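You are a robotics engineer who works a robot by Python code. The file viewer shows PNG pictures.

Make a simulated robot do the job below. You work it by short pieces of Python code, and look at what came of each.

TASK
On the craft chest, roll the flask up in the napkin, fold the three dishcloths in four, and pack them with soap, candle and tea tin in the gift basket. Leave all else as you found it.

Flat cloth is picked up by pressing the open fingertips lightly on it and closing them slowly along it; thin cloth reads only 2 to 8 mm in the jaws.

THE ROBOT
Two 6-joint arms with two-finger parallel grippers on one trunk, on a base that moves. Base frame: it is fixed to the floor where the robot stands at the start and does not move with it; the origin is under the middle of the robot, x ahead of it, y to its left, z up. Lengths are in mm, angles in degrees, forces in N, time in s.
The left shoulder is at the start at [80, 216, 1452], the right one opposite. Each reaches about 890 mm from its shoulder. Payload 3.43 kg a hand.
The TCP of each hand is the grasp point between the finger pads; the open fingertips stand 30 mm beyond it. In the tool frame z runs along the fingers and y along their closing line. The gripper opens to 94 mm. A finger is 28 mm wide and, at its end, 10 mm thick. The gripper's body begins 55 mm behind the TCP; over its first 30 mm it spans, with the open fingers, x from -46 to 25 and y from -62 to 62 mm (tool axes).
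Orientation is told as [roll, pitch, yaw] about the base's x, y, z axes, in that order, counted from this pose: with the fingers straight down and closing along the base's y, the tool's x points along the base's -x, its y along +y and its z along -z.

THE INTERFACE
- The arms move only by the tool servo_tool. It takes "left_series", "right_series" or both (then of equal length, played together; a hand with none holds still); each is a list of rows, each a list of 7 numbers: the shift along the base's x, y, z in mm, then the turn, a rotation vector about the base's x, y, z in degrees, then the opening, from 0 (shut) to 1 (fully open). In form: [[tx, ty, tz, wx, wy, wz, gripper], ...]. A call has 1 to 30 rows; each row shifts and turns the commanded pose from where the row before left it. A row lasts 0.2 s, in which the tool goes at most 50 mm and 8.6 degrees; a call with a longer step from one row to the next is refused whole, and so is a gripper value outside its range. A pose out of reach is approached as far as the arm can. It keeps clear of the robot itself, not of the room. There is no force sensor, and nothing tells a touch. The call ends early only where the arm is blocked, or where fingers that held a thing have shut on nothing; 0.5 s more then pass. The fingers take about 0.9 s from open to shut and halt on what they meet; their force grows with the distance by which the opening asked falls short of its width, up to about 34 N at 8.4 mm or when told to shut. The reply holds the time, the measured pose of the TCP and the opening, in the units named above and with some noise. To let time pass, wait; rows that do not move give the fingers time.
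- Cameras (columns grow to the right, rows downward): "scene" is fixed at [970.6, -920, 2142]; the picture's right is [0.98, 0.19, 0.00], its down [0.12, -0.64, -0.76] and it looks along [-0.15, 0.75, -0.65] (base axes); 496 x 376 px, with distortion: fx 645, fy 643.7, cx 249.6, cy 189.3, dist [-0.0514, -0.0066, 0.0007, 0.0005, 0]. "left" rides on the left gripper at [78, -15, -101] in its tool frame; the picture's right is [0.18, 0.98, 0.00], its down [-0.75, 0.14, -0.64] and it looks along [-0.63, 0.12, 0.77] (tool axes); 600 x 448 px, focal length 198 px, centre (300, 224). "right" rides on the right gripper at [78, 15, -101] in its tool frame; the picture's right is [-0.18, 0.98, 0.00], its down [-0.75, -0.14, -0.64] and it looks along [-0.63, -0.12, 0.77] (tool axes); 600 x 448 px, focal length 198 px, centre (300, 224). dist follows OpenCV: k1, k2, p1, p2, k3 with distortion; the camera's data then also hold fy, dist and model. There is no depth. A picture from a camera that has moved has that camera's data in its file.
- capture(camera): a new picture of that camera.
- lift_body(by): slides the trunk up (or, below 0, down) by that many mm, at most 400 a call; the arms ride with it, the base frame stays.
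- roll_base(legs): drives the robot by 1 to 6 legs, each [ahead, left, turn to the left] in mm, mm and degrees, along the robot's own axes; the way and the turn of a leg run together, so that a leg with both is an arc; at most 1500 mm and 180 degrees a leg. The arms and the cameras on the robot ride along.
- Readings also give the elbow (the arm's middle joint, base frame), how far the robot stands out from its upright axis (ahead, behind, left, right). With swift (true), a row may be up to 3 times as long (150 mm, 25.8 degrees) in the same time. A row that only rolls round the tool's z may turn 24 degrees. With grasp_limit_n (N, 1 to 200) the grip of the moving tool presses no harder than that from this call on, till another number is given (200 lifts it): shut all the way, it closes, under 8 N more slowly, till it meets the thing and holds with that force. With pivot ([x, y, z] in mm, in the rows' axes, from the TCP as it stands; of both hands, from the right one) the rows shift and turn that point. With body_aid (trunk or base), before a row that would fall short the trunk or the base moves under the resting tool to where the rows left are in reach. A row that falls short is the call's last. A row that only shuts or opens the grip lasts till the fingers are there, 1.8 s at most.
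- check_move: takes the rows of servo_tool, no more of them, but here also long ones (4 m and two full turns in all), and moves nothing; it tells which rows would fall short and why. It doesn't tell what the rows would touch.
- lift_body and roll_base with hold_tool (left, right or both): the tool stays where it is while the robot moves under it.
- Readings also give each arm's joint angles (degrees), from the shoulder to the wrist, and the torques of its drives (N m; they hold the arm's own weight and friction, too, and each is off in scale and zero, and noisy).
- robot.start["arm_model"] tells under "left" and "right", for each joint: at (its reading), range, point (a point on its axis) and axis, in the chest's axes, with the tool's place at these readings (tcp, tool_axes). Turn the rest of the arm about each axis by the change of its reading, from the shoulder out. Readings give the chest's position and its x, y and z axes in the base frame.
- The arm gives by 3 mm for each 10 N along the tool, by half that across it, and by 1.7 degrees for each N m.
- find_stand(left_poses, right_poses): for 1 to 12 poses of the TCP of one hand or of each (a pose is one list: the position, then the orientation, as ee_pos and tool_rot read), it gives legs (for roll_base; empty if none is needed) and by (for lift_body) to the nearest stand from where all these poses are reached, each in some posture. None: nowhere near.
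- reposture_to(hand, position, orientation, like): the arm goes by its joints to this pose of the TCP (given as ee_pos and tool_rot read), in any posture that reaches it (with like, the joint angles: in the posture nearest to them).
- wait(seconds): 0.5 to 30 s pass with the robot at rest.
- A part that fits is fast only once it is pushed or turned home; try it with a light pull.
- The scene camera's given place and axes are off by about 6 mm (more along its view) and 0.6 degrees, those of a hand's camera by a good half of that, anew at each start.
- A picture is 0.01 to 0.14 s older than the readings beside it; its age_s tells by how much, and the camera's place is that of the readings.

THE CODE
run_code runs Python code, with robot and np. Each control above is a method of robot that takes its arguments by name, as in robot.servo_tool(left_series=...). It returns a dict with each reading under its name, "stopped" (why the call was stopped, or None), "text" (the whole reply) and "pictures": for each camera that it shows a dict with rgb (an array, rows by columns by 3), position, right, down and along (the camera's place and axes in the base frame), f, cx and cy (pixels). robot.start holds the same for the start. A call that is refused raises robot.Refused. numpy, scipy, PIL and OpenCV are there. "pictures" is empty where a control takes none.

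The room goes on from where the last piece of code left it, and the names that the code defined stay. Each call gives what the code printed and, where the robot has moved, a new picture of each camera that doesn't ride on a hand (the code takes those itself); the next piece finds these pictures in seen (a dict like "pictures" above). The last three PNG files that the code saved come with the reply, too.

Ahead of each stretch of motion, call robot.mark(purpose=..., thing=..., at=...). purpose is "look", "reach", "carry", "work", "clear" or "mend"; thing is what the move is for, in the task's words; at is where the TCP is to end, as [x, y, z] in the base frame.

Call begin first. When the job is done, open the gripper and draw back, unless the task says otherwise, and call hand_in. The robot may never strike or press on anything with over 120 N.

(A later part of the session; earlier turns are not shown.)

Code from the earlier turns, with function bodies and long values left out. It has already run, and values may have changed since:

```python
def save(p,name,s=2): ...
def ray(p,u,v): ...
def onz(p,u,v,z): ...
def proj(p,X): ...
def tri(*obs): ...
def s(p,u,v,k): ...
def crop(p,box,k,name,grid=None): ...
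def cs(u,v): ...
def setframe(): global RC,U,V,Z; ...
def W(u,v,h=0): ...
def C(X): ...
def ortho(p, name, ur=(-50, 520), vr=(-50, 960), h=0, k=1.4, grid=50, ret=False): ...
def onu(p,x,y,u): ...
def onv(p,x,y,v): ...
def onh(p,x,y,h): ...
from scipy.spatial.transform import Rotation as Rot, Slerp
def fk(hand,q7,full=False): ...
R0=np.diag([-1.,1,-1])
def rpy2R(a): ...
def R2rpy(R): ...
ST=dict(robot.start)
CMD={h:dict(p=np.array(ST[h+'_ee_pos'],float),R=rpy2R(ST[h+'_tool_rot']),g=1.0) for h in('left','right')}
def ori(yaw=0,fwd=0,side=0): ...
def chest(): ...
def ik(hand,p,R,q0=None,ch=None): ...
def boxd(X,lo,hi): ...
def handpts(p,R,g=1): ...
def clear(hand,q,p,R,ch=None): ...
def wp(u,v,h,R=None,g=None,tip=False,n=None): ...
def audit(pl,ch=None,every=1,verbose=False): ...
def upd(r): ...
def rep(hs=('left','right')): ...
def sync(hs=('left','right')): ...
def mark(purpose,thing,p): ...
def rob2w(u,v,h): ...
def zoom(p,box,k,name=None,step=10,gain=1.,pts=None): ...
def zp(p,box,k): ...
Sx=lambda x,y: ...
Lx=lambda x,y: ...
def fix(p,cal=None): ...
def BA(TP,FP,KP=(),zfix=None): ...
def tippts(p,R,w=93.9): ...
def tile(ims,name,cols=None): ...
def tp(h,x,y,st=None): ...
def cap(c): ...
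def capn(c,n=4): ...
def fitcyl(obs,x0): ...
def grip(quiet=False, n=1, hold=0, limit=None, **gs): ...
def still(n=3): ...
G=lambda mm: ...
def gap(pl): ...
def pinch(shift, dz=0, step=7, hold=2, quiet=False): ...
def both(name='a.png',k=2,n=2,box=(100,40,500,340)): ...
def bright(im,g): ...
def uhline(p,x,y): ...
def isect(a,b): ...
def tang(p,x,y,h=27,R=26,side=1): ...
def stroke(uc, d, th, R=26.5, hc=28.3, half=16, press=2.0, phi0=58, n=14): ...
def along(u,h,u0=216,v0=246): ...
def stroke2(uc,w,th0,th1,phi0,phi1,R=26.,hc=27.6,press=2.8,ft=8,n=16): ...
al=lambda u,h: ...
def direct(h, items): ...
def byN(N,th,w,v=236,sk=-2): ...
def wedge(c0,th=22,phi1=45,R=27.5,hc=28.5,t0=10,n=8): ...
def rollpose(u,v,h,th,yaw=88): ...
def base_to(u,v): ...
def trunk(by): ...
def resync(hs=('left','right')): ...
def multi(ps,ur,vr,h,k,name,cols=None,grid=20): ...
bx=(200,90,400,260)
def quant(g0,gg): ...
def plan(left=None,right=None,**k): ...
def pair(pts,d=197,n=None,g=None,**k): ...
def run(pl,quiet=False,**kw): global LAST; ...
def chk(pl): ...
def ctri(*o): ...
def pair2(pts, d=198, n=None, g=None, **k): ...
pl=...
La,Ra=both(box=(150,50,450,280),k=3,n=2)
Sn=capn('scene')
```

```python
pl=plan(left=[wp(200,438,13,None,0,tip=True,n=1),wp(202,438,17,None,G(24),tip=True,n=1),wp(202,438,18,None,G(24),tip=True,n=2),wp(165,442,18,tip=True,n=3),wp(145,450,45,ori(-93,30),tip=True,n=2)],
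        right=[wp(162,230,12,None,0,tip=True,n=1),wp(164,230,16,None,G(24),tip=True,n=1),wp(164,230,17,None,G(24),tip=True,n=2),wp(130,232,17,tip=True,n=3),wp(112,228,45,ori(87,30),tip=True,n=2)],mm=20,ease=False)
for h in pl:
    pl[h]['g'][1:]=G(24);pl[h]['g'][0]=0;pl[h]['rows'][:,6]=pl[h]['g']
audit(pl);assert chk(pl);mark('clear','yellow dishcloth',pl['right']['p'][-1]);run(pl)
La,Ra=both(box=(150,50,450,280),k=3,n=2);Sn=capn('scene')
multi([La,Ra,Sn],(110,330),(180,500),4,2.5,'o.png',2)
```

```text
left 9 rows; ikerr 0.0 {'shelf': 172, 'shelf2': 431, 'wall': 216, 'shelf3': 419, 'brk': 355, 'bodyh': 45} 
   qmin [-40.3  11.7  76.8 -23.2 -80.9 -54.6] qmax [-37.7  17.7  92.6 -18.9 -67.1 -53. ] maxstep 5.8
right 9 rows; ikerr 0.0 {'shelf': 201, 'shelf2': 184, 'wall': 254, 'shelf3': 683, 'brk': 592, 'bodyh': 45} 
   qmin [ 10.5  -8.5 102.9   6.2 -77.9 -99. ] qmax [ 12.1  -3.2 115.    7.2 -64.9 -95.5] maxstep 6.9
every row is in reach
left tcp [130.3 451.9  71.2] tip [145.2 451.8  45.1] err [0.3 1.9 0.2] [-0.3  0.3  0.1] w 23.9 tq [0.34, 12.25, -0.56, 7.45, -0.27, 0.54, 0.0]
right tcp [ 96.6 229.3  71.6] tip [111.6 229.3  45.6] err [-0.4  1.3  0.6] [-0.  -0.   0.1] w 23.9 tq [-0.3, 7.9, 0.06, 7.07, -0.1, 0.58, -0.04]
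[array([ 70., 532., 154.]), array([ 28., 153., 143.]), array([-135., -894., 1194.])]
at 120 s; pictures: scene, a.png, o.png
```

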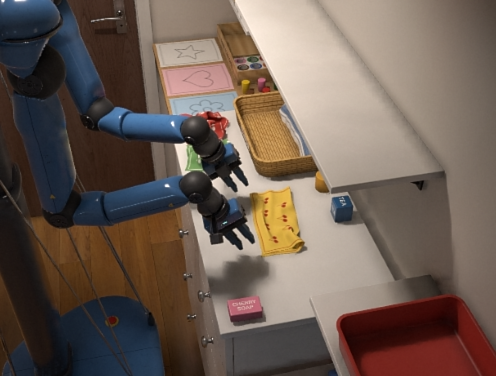

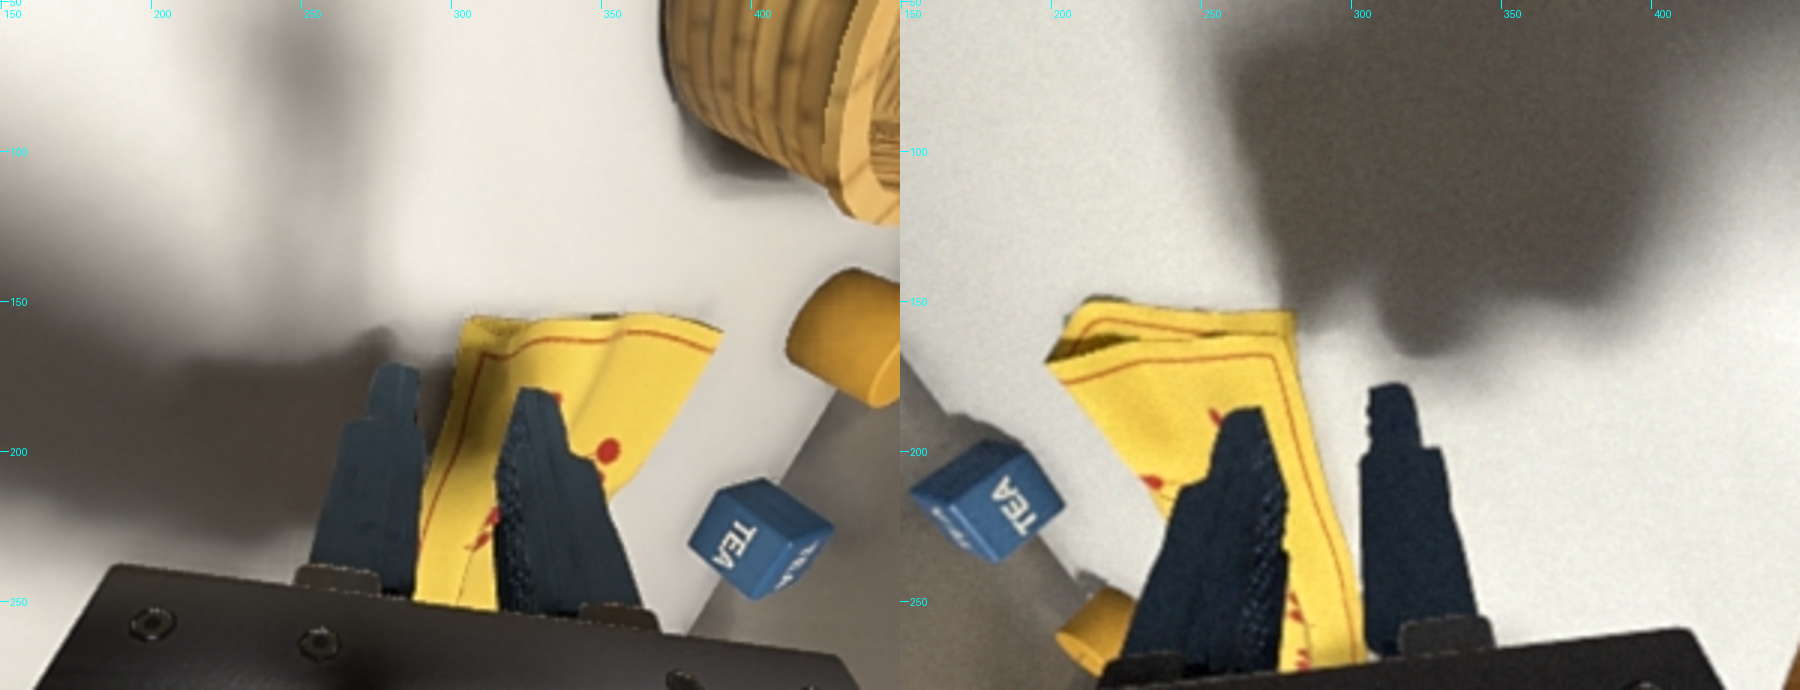

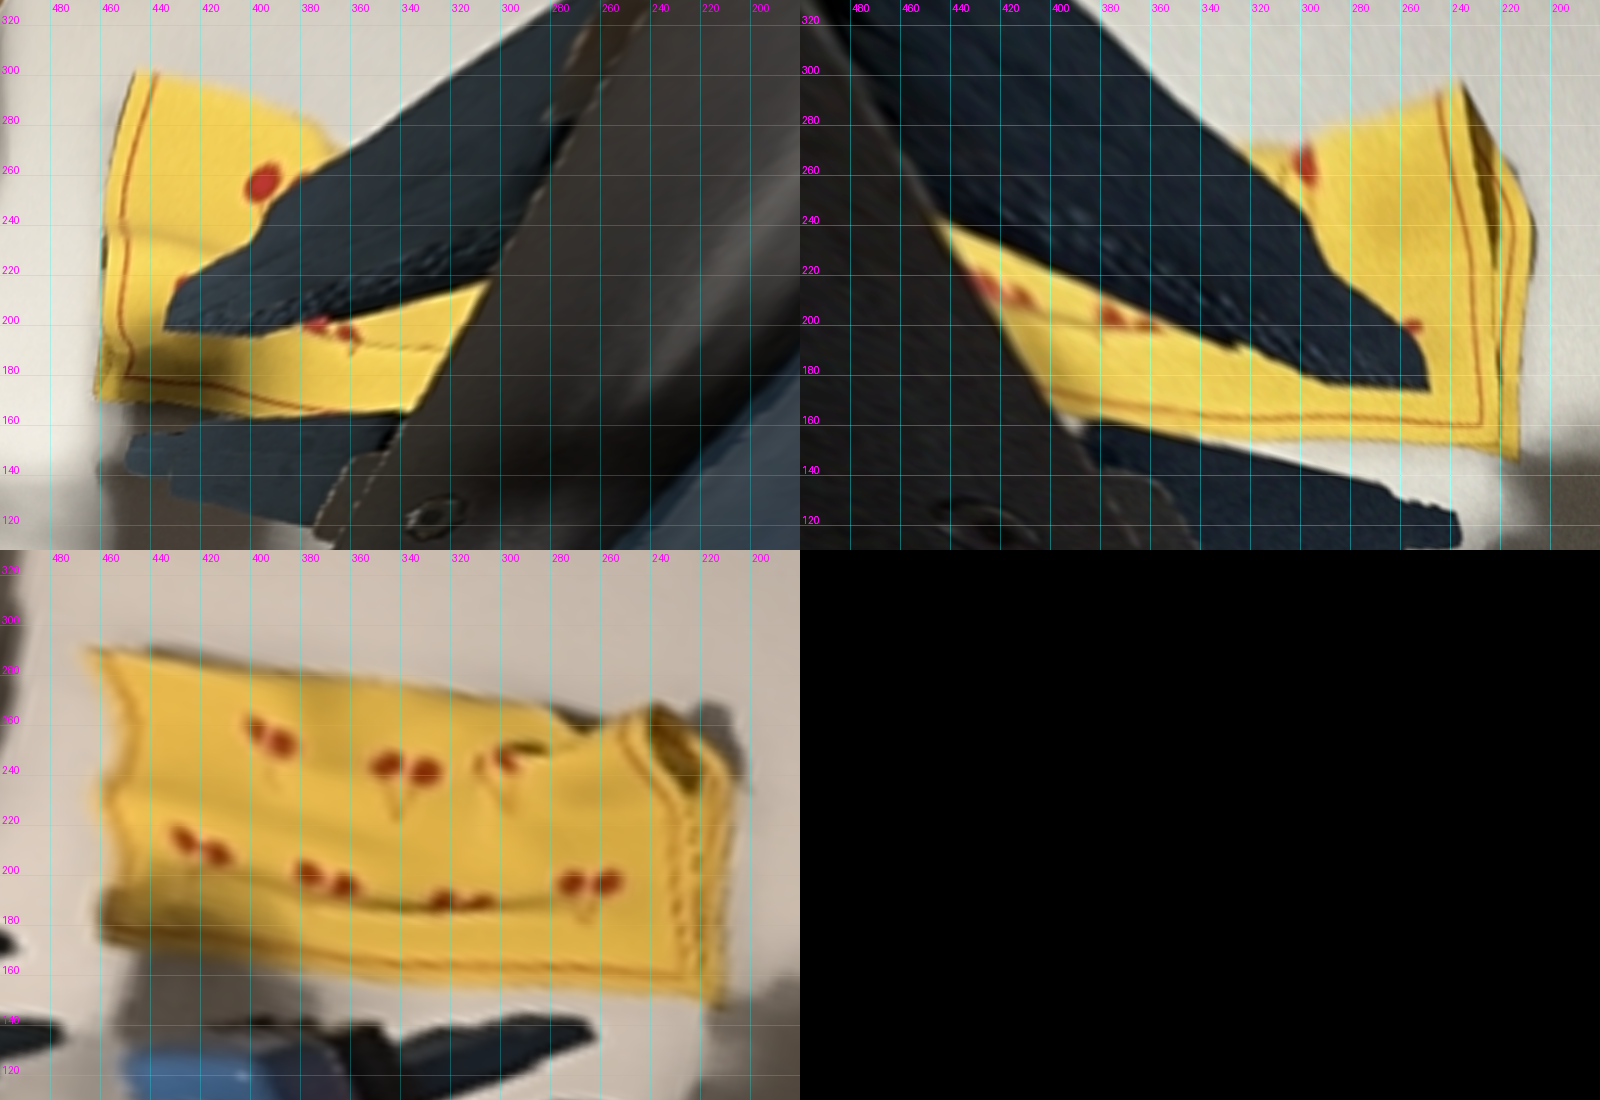

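```python
def oriS(yaw,side,fwd=0):
    # yaw about the vertical, then lean about the yawed axes
    return RC@Rot.from_euler('z',yaw,degrees=True).as_matrix()@Rot.from_rotvec(np.radians([side,-fwd,0])).as_matrix()@R0
pl=plan(left=[wp(135,500,85,ori(-75,26),G(24),tip=True),wp(140,590,115,ori(-35,20),G(50),tip=True),wp(150,625,120,ori(-8,16),G(50),tip=True)],
        right=[wp(135,250,62,ori(70,24),G(24),tip=True),wp(200,390,58,ori(22,8),G(46),tip=True),wp(221,438,26,oriS(-5,-3.5),G(46),tip=True)],mm=30)
audit(pl);print(gap(pl));assert chk(pl);mark('reach','yellow dishcloth',W(221,438,30));run(pl)
La,Ra=both(box=(150,50,450,280),k=3,n=2)
multi([La,Ra],(140,320),(340,520),4,4,'o.png',2)
```

```text
left 16 rows; ikerr 0.0 {'shelf': 91, 'shelf2': 460, 'wall': 274, 'shelf3': 274, 'brk': 220, 'bodyh': 97} 
   qmin [ -38.8    8.5   95.3  -18.1 -107.   -52.4] qmax [-14.2  11.7 112.5  -4.1 -83.1   4.6] maxstep 5.1
right 16 rows; ikerr 0.0 {'shelf': 40, 'shelf2': 201, 'wall': 193, 'shelf3': 439, 'brk': 332, 'bodyh': 92} 
   qmin [ -17.2   -6.4   62.3   -3.4 -100.2  -94.9] qmax [ 11.2  32.8 114.8   5.4 -80.   21.7] maxstep 8.9
72
every row is in reach
left tcp [142.8 626.4 148.6] tip [151.2 626.4 119.8] err [ 1.1  1.4 -0.2] [-0.1 -0.1 -0.1] w 49.9 tq [-0.12, 10.82, -0.46, 7.08, 0.04, 0.4, -0.01]
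right tcp [221.2 440.7  56.5] tip [221.  438.9  26.6] err [0.1 0.9 0.6] [0.  0.2 0.3] w 45.9 tq [-0.3, 19.38, 0.31, 7.63, -0.11, -0.14, -0.09]
[array([ 38., 622., 225.]), array([146., 473., 152.])]
at 124 s; pictures: scene, a.png, o.png
```

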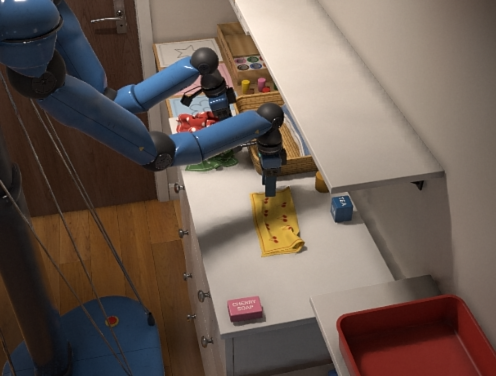

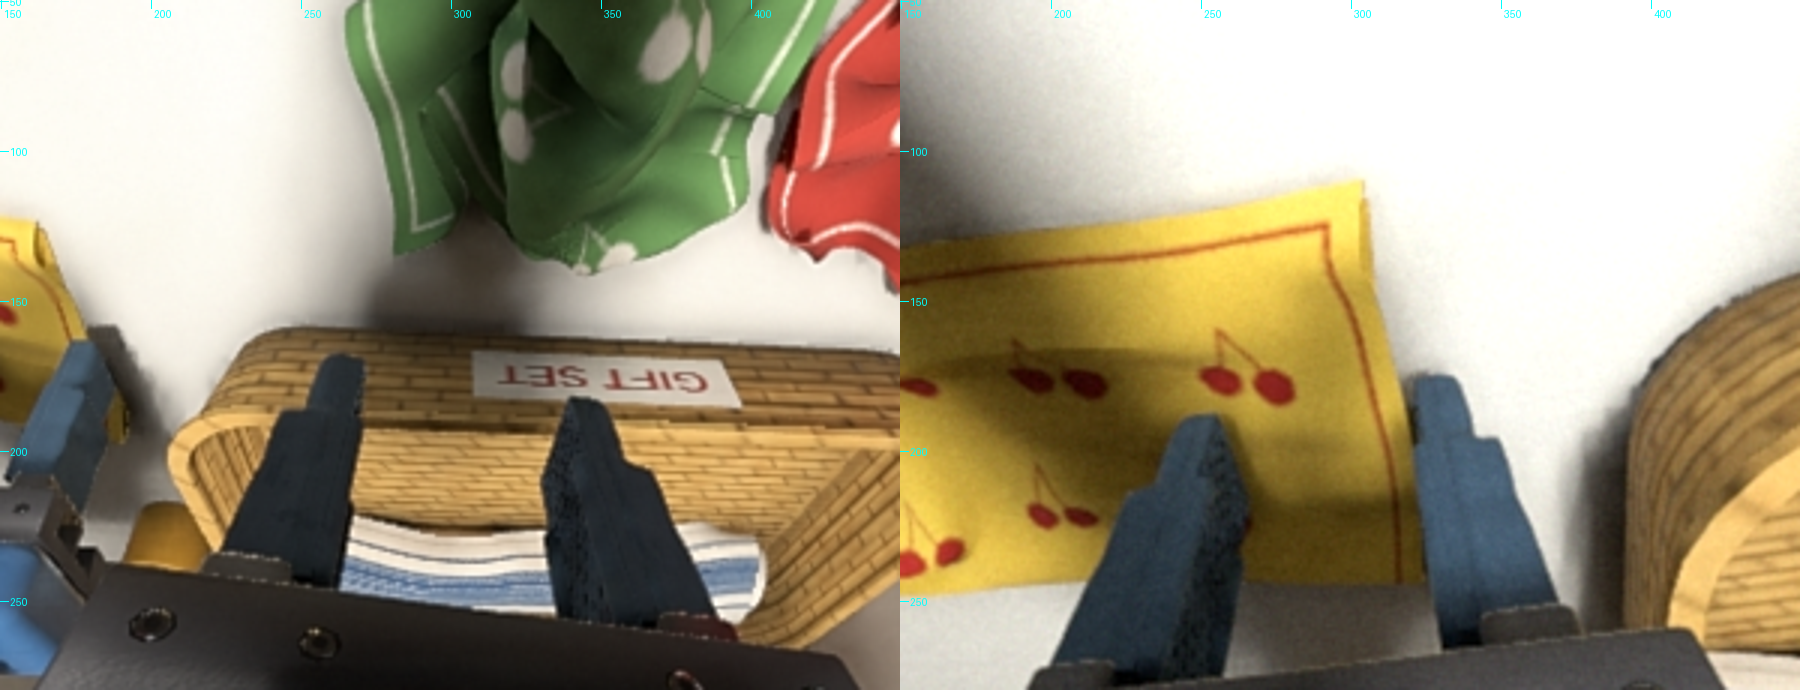

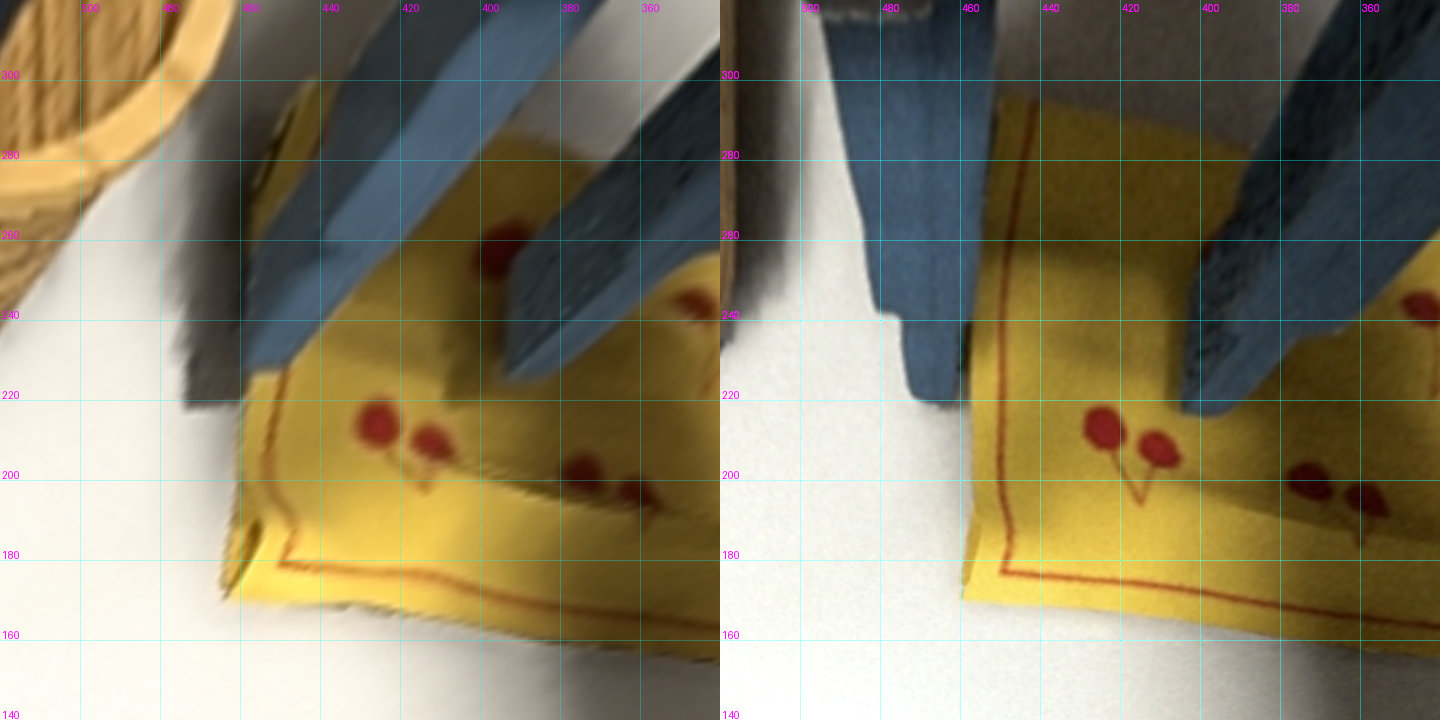

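```python
run(plan(right=[wp(222,438,8,tip=True,n=1.5),wp(222,438,0,tip=True,n=1.5)],mm=20))
b0=capn('right',2)
mark('work','yellow dishcloth',W(222,434,33))
pinch(dict(right=-4*V),dz=.5,step=6)
b1_=capn('right',2);a1=capn('left',2)
tile([zoom(b0,bx,3,step=50,gain=1.3),zoom(b1_,bx,3,step=50,gain=1.3),zoom(a1,(100,100,220,220),5,step=50,gain=1.2)],'a.png',3)
```

```text
right tcp [222.9 440.4  32.5] tip [222.7 438.7   2.6] err [0.7 0.6 2.6] [0.1 0.1 0.3] w 45.9 tq [-0.09, 18.17, 0.03, 6.35, -0.11, -0.17, -0.11]
right tcp [222.9 436.7  33. ] tip [222.8 434.8   3.1] err [0.8 0.9 2.6] [-0.1  0.  -0.2] w 4.0 tq [0.17, 16.73, 0.31, 5.98, -0.2, -0.25, -0.03]
at 133 s; pictures: scene, a.png
```

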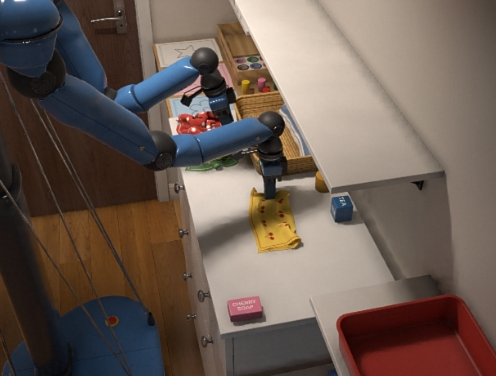

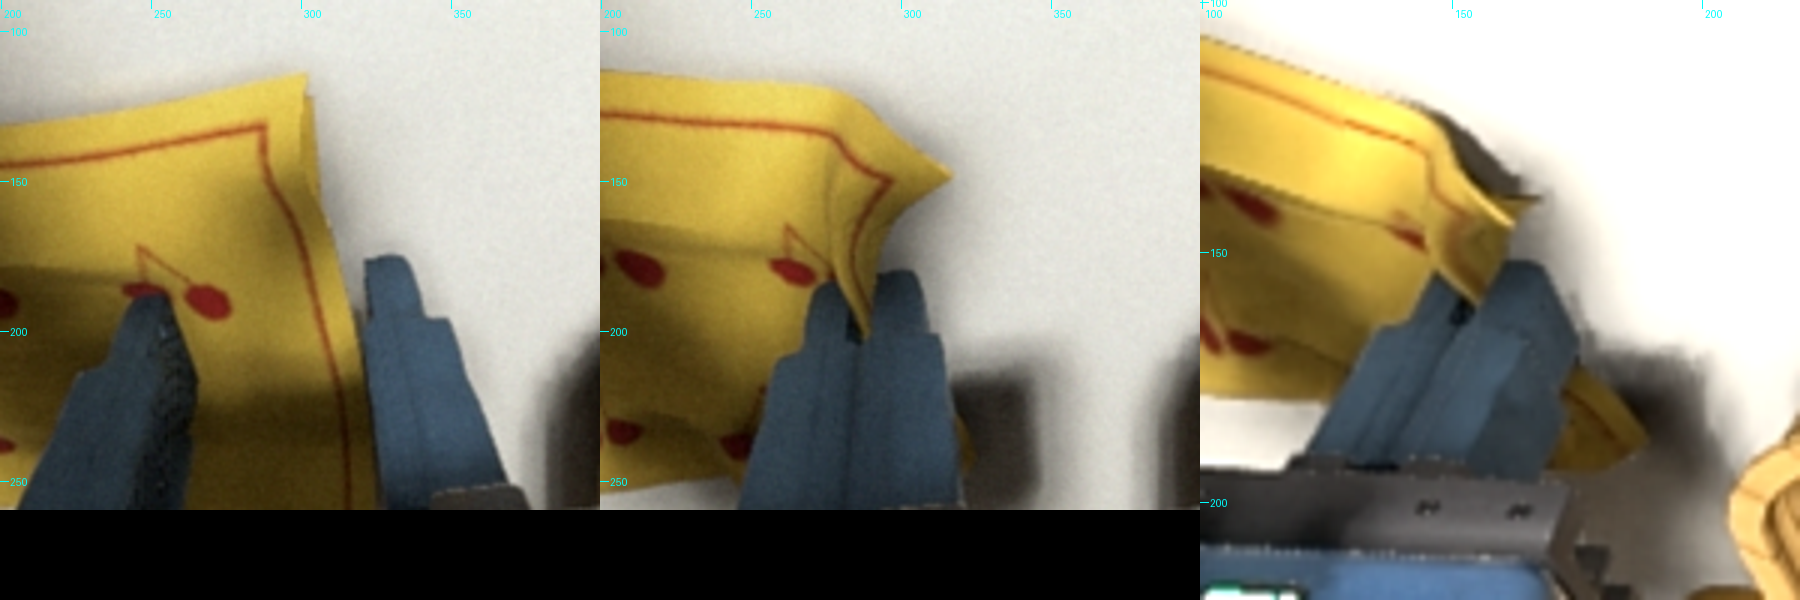

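```python
Sn=capn('scene')
multi([Sn,b1_],(110,330),(180,500),3,2.5,'o.png',2)
```

```text
[array([-135., -894., 1194.]), array([148., 469., 128.])]
at 133 s; pictures: o.png
```

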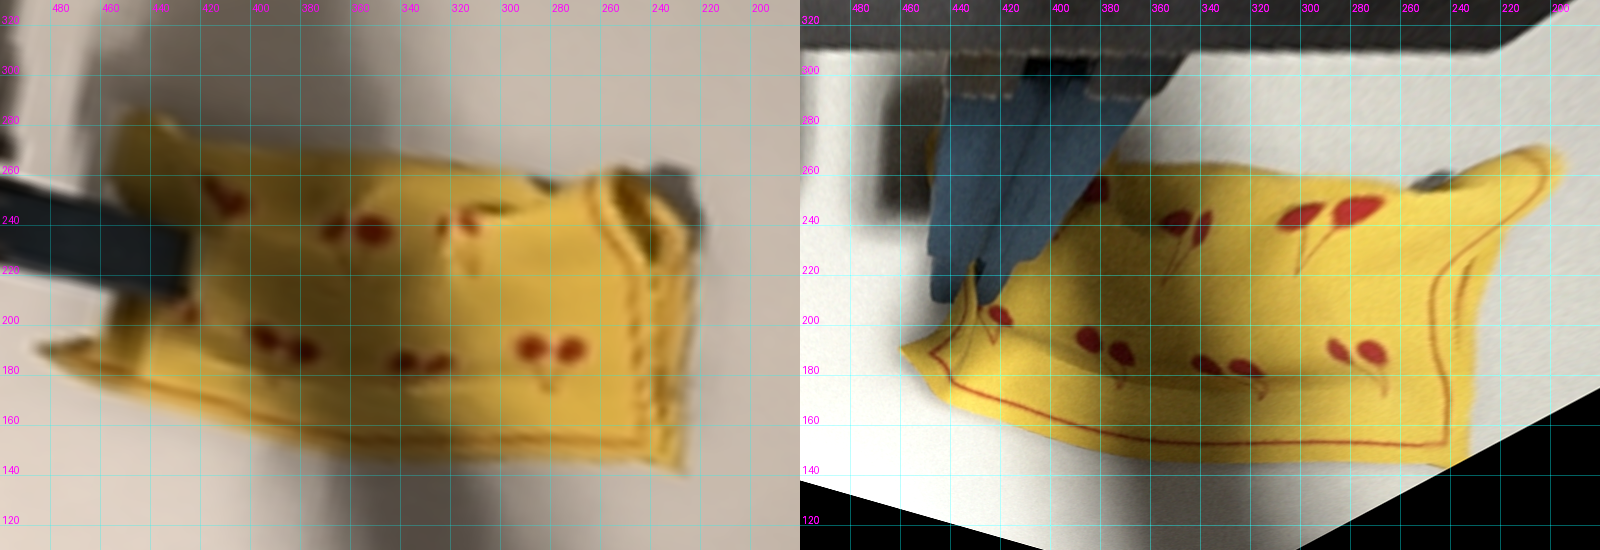

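```python
pl=plan(right=[wp(220,426,34,oriS(-5,1,2),tip=True),wp(213,393,68,oriS(-4,11,6),tip=True),wp(205,346,78,oriS(-2,21,6),tip=True),wp(198,296,55,oriS(0,30,3),tip=True),wp(195,262,17,oriS(1,35,0),tip=True)],mm=18)
audit(pl);assert chk(pl);mark('work','yellow dishcloth',pl['right']['p'][-1]);run(pl)
La,Ra=capn('left',2),capn('right',2);Sn=capn('scene')
tile([zoom(Ra,(150,50,450,280),3,step=50,gain=1.3),zoom(La,(0,50,200,230),4,step=50)],'a.png')
multi([La,Ra,Sn],(110,330),(180,420),4,2.5,'o.png',3)
```

```text
right 16 rows; ikerr 0.0 {'shelf': 30, 'shelf2': 122, 'wall': 193, 'shelf3': 449, 'brk': 342, 'bodyh': 51} 
   qmin [ -16.3   21.5   59.4   -2.4 -102.9  -16.9] qmax [ 18.2  32.1  87.3  33.3 -93.1  21. ] maxstep 6.1
every row is in reach
right tcp [195.8 245.7  42.4] tip [195.5 262.9  17.8] err [0.5 0.9 0.8] [-0.1 -0.1 -0. ] w 3.7 tq [-0.29, 17.13, -0.08, 7.78, 0.58, -0.36, 0.02]
[array([ 38., 622., 225.]), array([119., 206., 133.]), array([-135., -894., 1194.])]
at 137 s; pictures: scene, a.png, o.png
```

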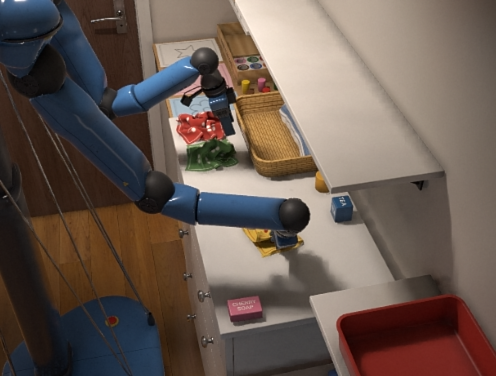

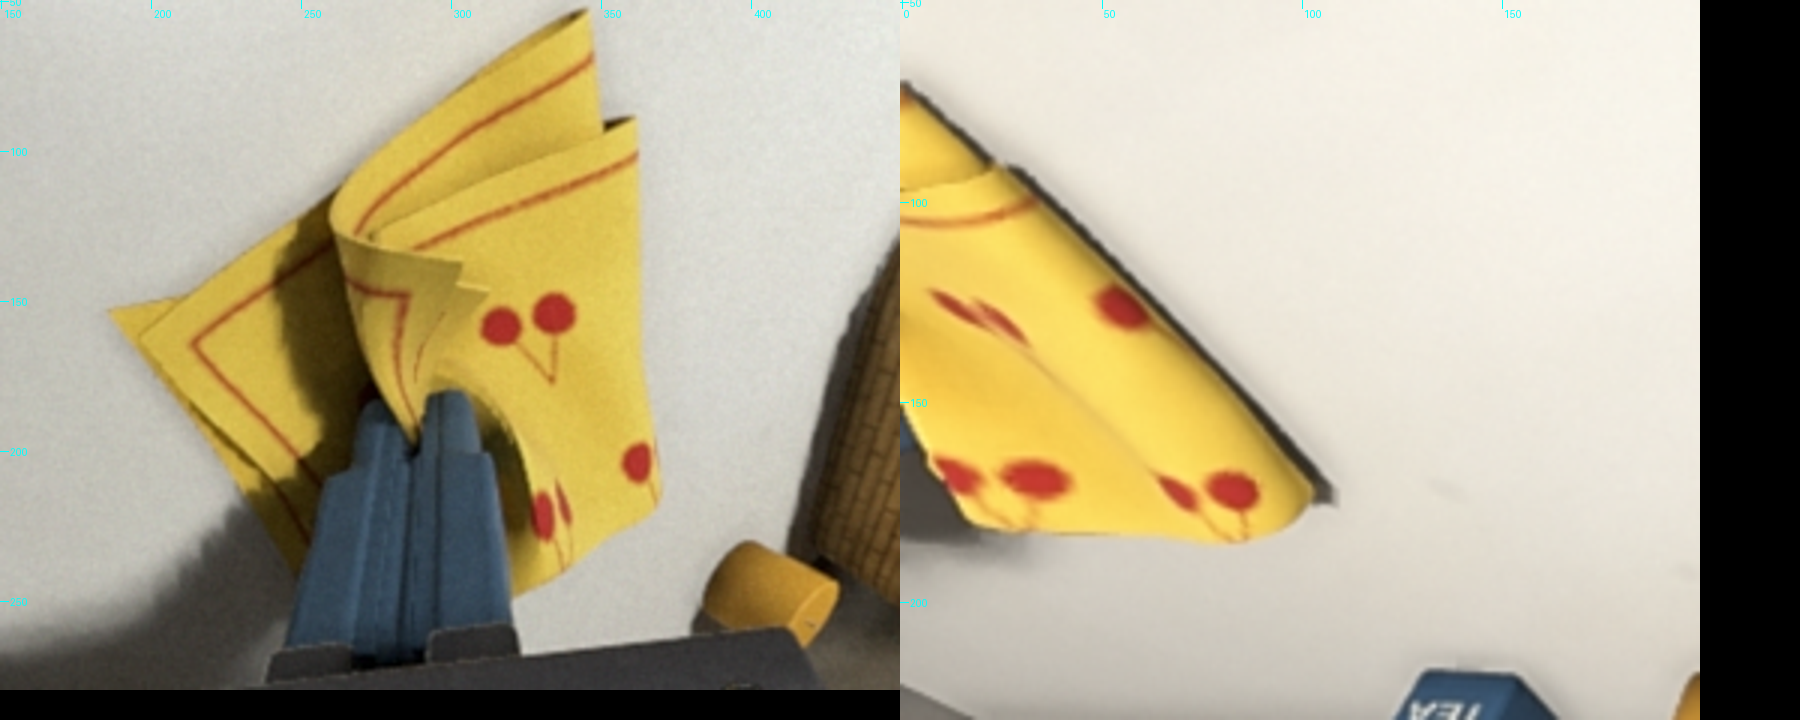

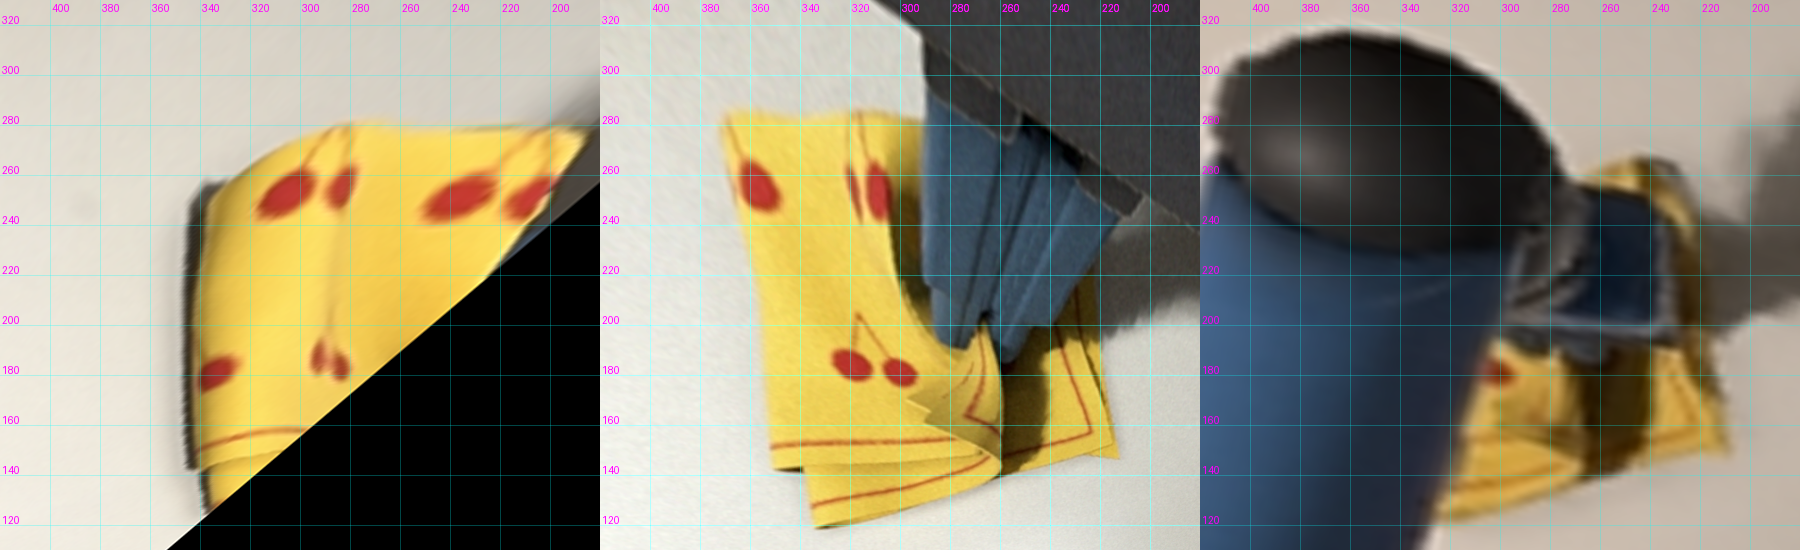

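```python
Rq=oriS(1,38,0)
pl=direct('right',[(W(195,255,16),oriS(1,36),0),(W(195,246,15),Rq,0),(W(195,245,15),Rq,0),(W(195,247,19),Rq,G(24)),(W(195,247,20),Rq,G(24)),(W(195,247,20),Rq,G(24)),
 (W(195,238,20),Rq,G(24)),(W(195,224,20),Rq,G(24)),(W(195,208,20),Rq,G(24)),(W(195,192,24),Rq,G(24)),(W(192,178,40),oriS(1,33),G(24)),(W(188,170,55),oriS(1,28),G(24))])
audit(pl);assert chk(pl);mark('clear','yellow dishcloth',pl['right']['p'][-1]);run(pl)
La,Ra=capn('left',2),capn('right',2);Sn=capn('scene')
tile([zoom(Ra,(200,30,500,260),3,step=50,gain=1.3),zoom(La,(0,50,200,230),4,step=50)],'a.png')
multi([La,Ra,Sn],(100,320),(170,410),4,2.5,'o.png',3)
```

```text
right 12 rows; ikerr 0.0 {'shelf': 60, 'shelf2': 42, 'wall': 218, 'shelf3': 662, 'brk': 578, 'bodyh': 44} 
   qmin [  19.2   29.8   47.2   26.2 -107.5  -25.9] qmax [ 26.   36.1  64.2  35.5 -99.5 -18.2] maxstep 9.0
every row is in reach
right tcp [187.4 157.1  82.1] tip [187.1 171.2  55.6] err [-0.9  1.1  0.6] [ 0.1  0.1 -0.1] w 23.9 tq [-0.75, 19.12, -0.01, 7.08, 0.56, -0.46, 0.0]
[array([ 37., 622., 225.]), array([110., 129., 176.]), array([-135., -894., 1194.])]
at 140 s; pictures: scene, a.png, o.png
```

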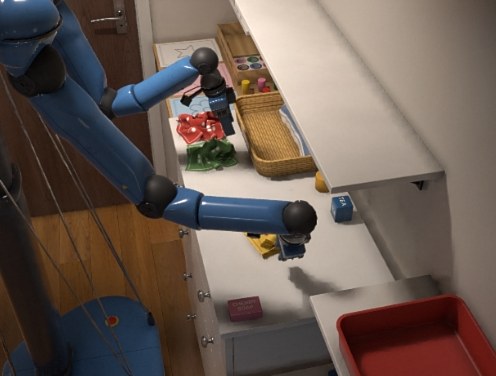

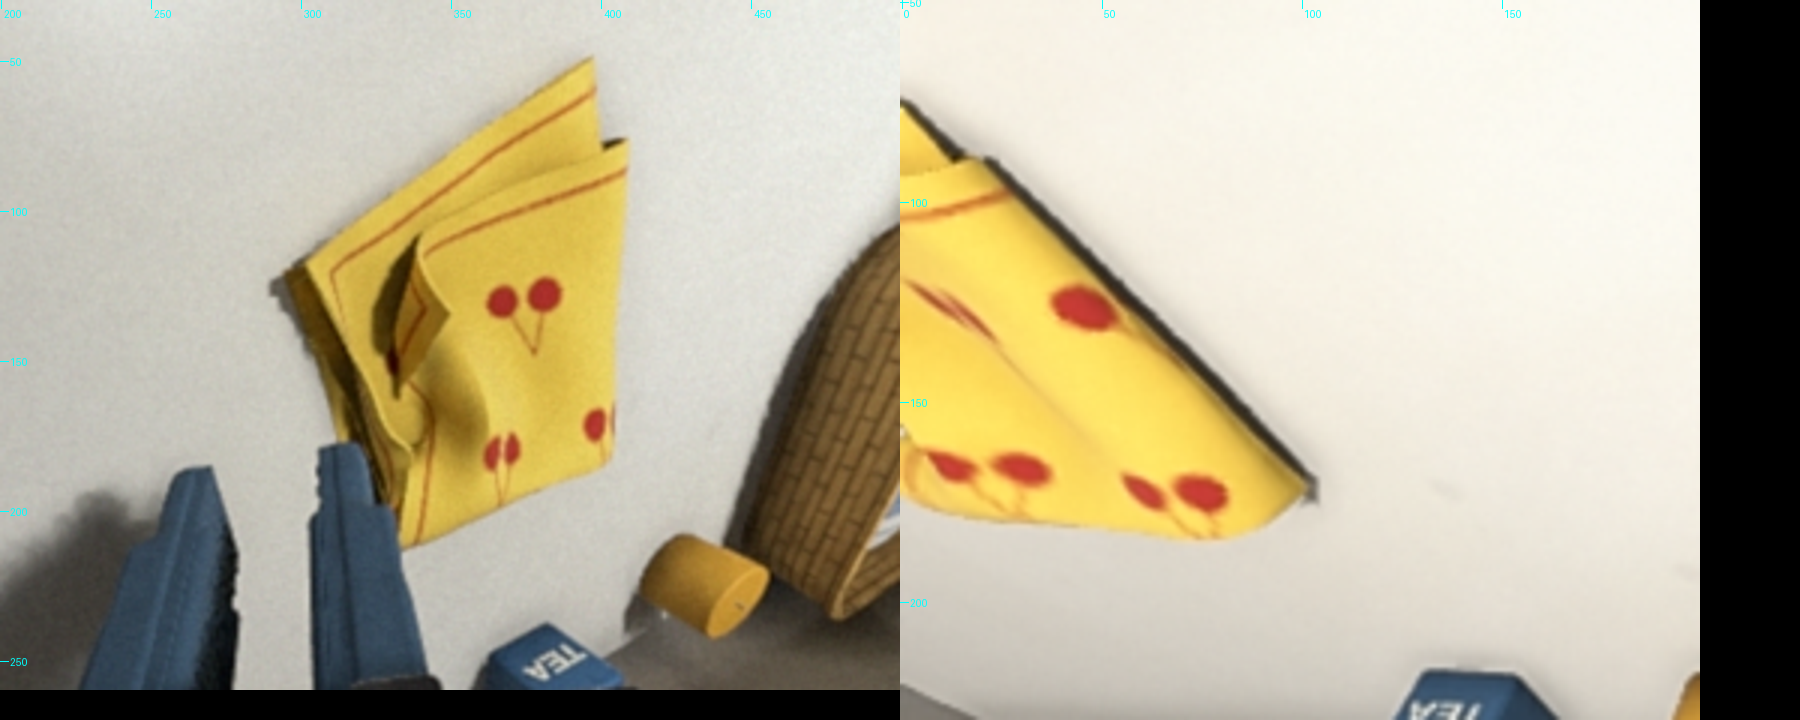

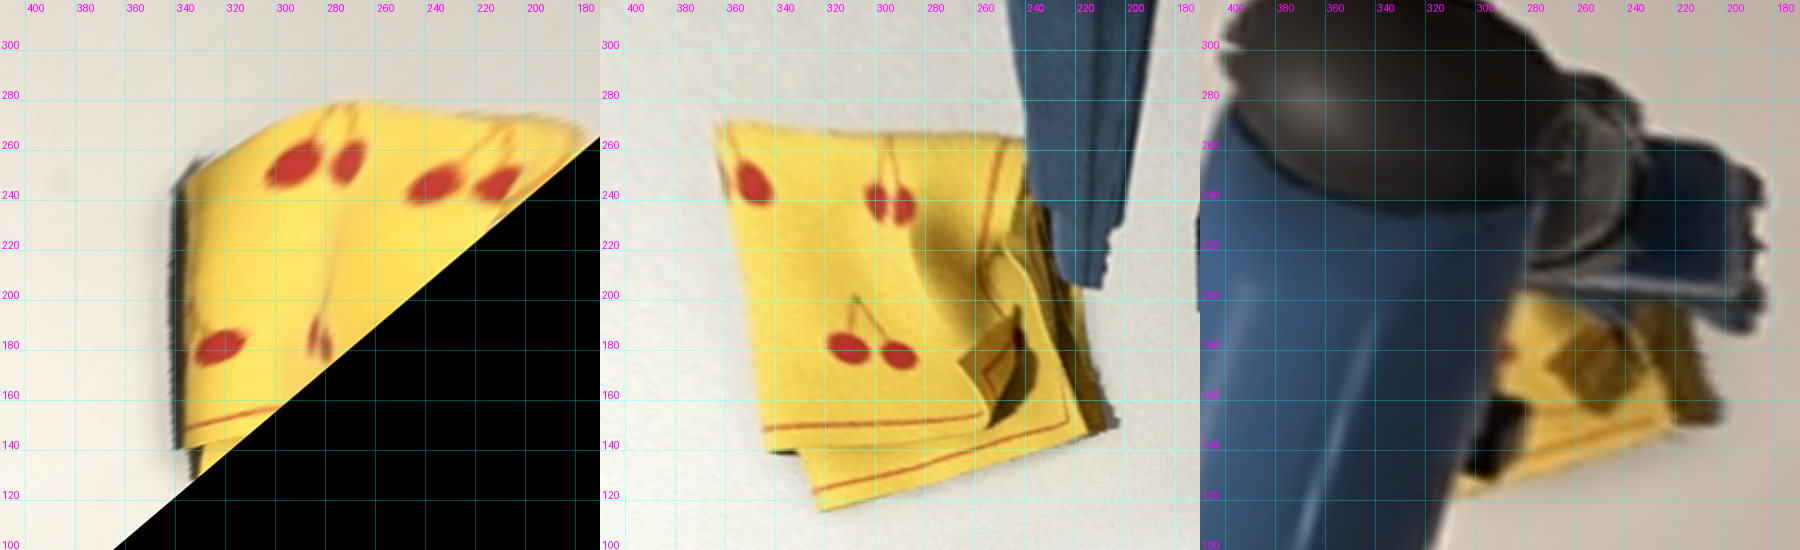

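```python
pl=plan(left=[wp(170,500,90,oriS(-4,-8,10),G(56),tip=True),wp(192,350,55,oriS(0,-6,2),G(56),tip=True),wp(196,316,28,oriS(0,-5,0),G(56),tip=True)],mm=35)
audit(pl);assert chk(pl);mark('reach','yellow dishcloth',W(196,318,32));run(pl)
La,Ra=capn('left',2),capn('right',2)
tile([zoom(La,(150,50,450,280),3,step=50),ortho(La,None,ur=(100,300),vr=(190,390),k=3.4,grid=20,h=4)],'a.png')
```

```text
left 11 rows; ikerr 7.0 {'shelf': 36, 'shelf2': 307, 'wall': 222, 'shelf3': 286, 'brk': 226, 'bodyh': 107} 
   qmin [ -37.9   12.8   12.4   -3.2 -106.6    7. ] qmax [-15.6  59.1 108.7   4.2 -67.2  36.6] maxstep 21.9
left hand would fall short: row 11 (row 11: the arm is stretched; short by 8.0 mm and 0.0 degrees; the last pose is in reach with the trunk moved by -50.0 mm; with body_aid the robot looks for a place from which the rows are in reach)
Traceback (most recent call last):
  File "code73", line 3, in <module>
    audit(pl);assert chk(pl);mark('reach','yellow dishcloth',W(196,318,32));run(pl)
                     ~~~^^^^
AssertionError
at 140 s; pictures: scene
```

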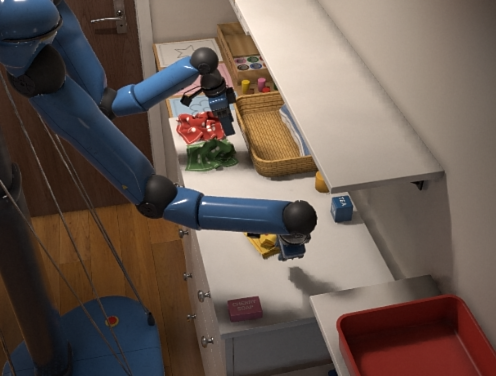

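```python
pl=plan(left=[wp(165,500,122,oriS(-4,-10,14),G(56),tip=True),wp(188,370,124,oriS(0,-7,8),G(56),tip=True),wp(194,320,122,oriS(0,-5,7),G(56),tip=True)],
        right=[wp(160,160,100,oriS(15,20,10),G(24),tip=True),wp(115,160,150,oriS(0,0,0)@np.eye(3) if False else ori(50,24,8),G(40),tip=True),wp(90,165,170,ori(75,28,8),G(46),tip=True)],mm=35)
audit(pl);print(gap(pl));assert chk(pl);mark('reach','yellow dishcloth',W(196,318,32));run(pl)
def trunk(by):
    old={h:(np.array(ST[h+'_ee_pos'])-CMD[h]['p']) for h in CMD}
    r=robot.lift_body(by=by);upd(r)
    for h in CMD: CMD[h]['p']=np.array(ST[h+'_ee_pos'])-old[h]
    print(r['stopped'],ST['chest position']);rep()
trunk(-85)
La,Ra=capn('left',2),capn('right',2)
tile([zoom(La,(150,50,450,280),3,step=50),ortho(La,None,ur=(100,300),vr=(190,390),k=3.4,grid=20,h=4)],'a.png')
```

```text
left 16 rows; ikerr 0.0 {'shelf': 11, 'shelf2': 308, 'wall': 236, 'shelf3': 289, 'brk': 229, 'bodyh': 159} 
   qmin [ -39.3   12.8   56.3   -3.  -106.8    7.4] qmax [-16.   45.5 109.4   4.5 -93.2  39.4] maxstep 5.2
right 16 rows; ikerr 0.3 {'shelf': 43, 'shelf2': 56, 'wall': 233, 'shelf3': 735, 'brk': 642, 'bodyh': 109} 
   qmin [  25.4    3.5   67.7   18.6 -115.   -93.5] qmax [  29.3   30.8  127.6   25.8 -108.2  -22.3] maxstep 6.7
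100
every row is in reach
left tcp [191.5 324.5 151.7] tip [195.1 321.8 122. ] err [1.2 1.9 0. ] [-0.2  0.2  0. ] w 55.8 tq [0.09, 20.08, -0.52, 7.77, 0.12, 0.25, 0.0]
right tcp [ 76.4 162.2 196.6] tip [ 90.4 166.2 170.4] err [0.4 1.2 0.4] [ 0.   0.1 -0.1] w 45.9 tq [-0.61, 9.22, 0.07, 6.58, 0.14, 0.48, -0.03]
None [177.8, 261.2, 1417.8]
left tcp [191.8 324.1  67.1] tip [195.4 321.4  37.4] err [1.2 1.9 0. ] [-0.2  0.1  0. ] w 55.8 tq [0.06, 20.07, -0.48, 7.27, 0.11, 0.34, 0.03]
right tcp [ 76.2 162.  111.9] tip [ 90.2 166.   85.7] err [0.4 1.2 0.4] [ 0.   0.1 -0.1] w 45.9 tq [0.05, 9.18, -0.04, 6.24, 0.13, 0.5, -0.11]
at 146 s; pictures: scene, a.png
```

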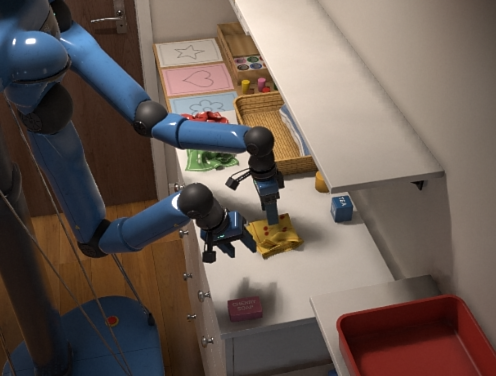

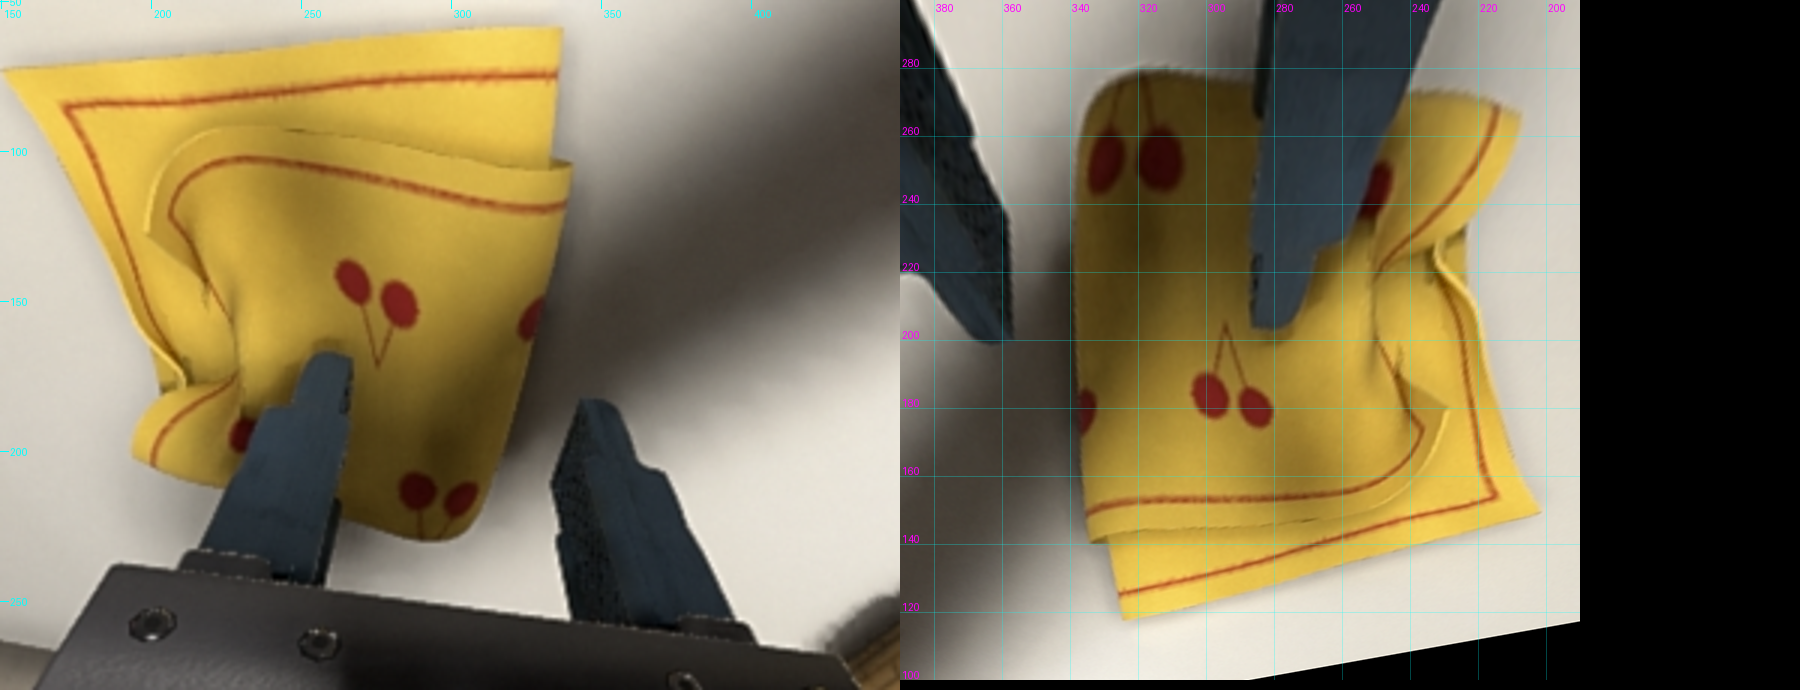

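```python
pl=plan(left=[wp(194,314.5,14,oriS(0,-5,1),tip=True,n=2),wp(194,314.5,1.5,oriS(0,-5,0),tip=True,n=2)],mm=20);audit(pl);assert chk(pl);run(pl)
a0=capn('left',2)
mark('carry','yellow dishcloth',W(288,650,40))
pinch(dict(left=-6*V),dz=.5,step=6)
a1=capn('left',2);b1_=capn('right',2)
bx=(170,40,400,260)
tile([zoom(a0,bx,3,step=50),zoom(a1,bx,3,step=50),zoom(b1_,(200,100,400,260),4,step=50,gain=1.3)],'a.png',3)
```

```text
left 5 rows; ikerr 0.0 {'shelf': 66, 'shelf2': 305, 'wall': 222, 'shelf3': 459, 'brk': 418, 'bodyh': 81} 
   qmin [-39.1  46.7  36.1   0.4 -92.2  38. ] qmax [-38.1  52.8  52.8   3.9 -85.8  39.3] maxstep 7.6
every row is in reach
left tcp [194.2 319.3  33.9] tip [194.4 316.7   4. ] err [0.2 2.2 2.5] [ 0.  -0.3  0.5] w 55.8 tq [0.09, 18.85, -0.5, 6.46, 0.16, 0.27, -0.03]
left tcp [194.7 313.7  34.6] tip [194.7 311.    4.7] err [0.7 2.6 2.7] [-0.2 -0.   0.1] w 8.7 tq [-0.62, 17.85, -0.49, 5.6, 0.28, 0.32, 0.02]
at 156 s; pictures: scene
```

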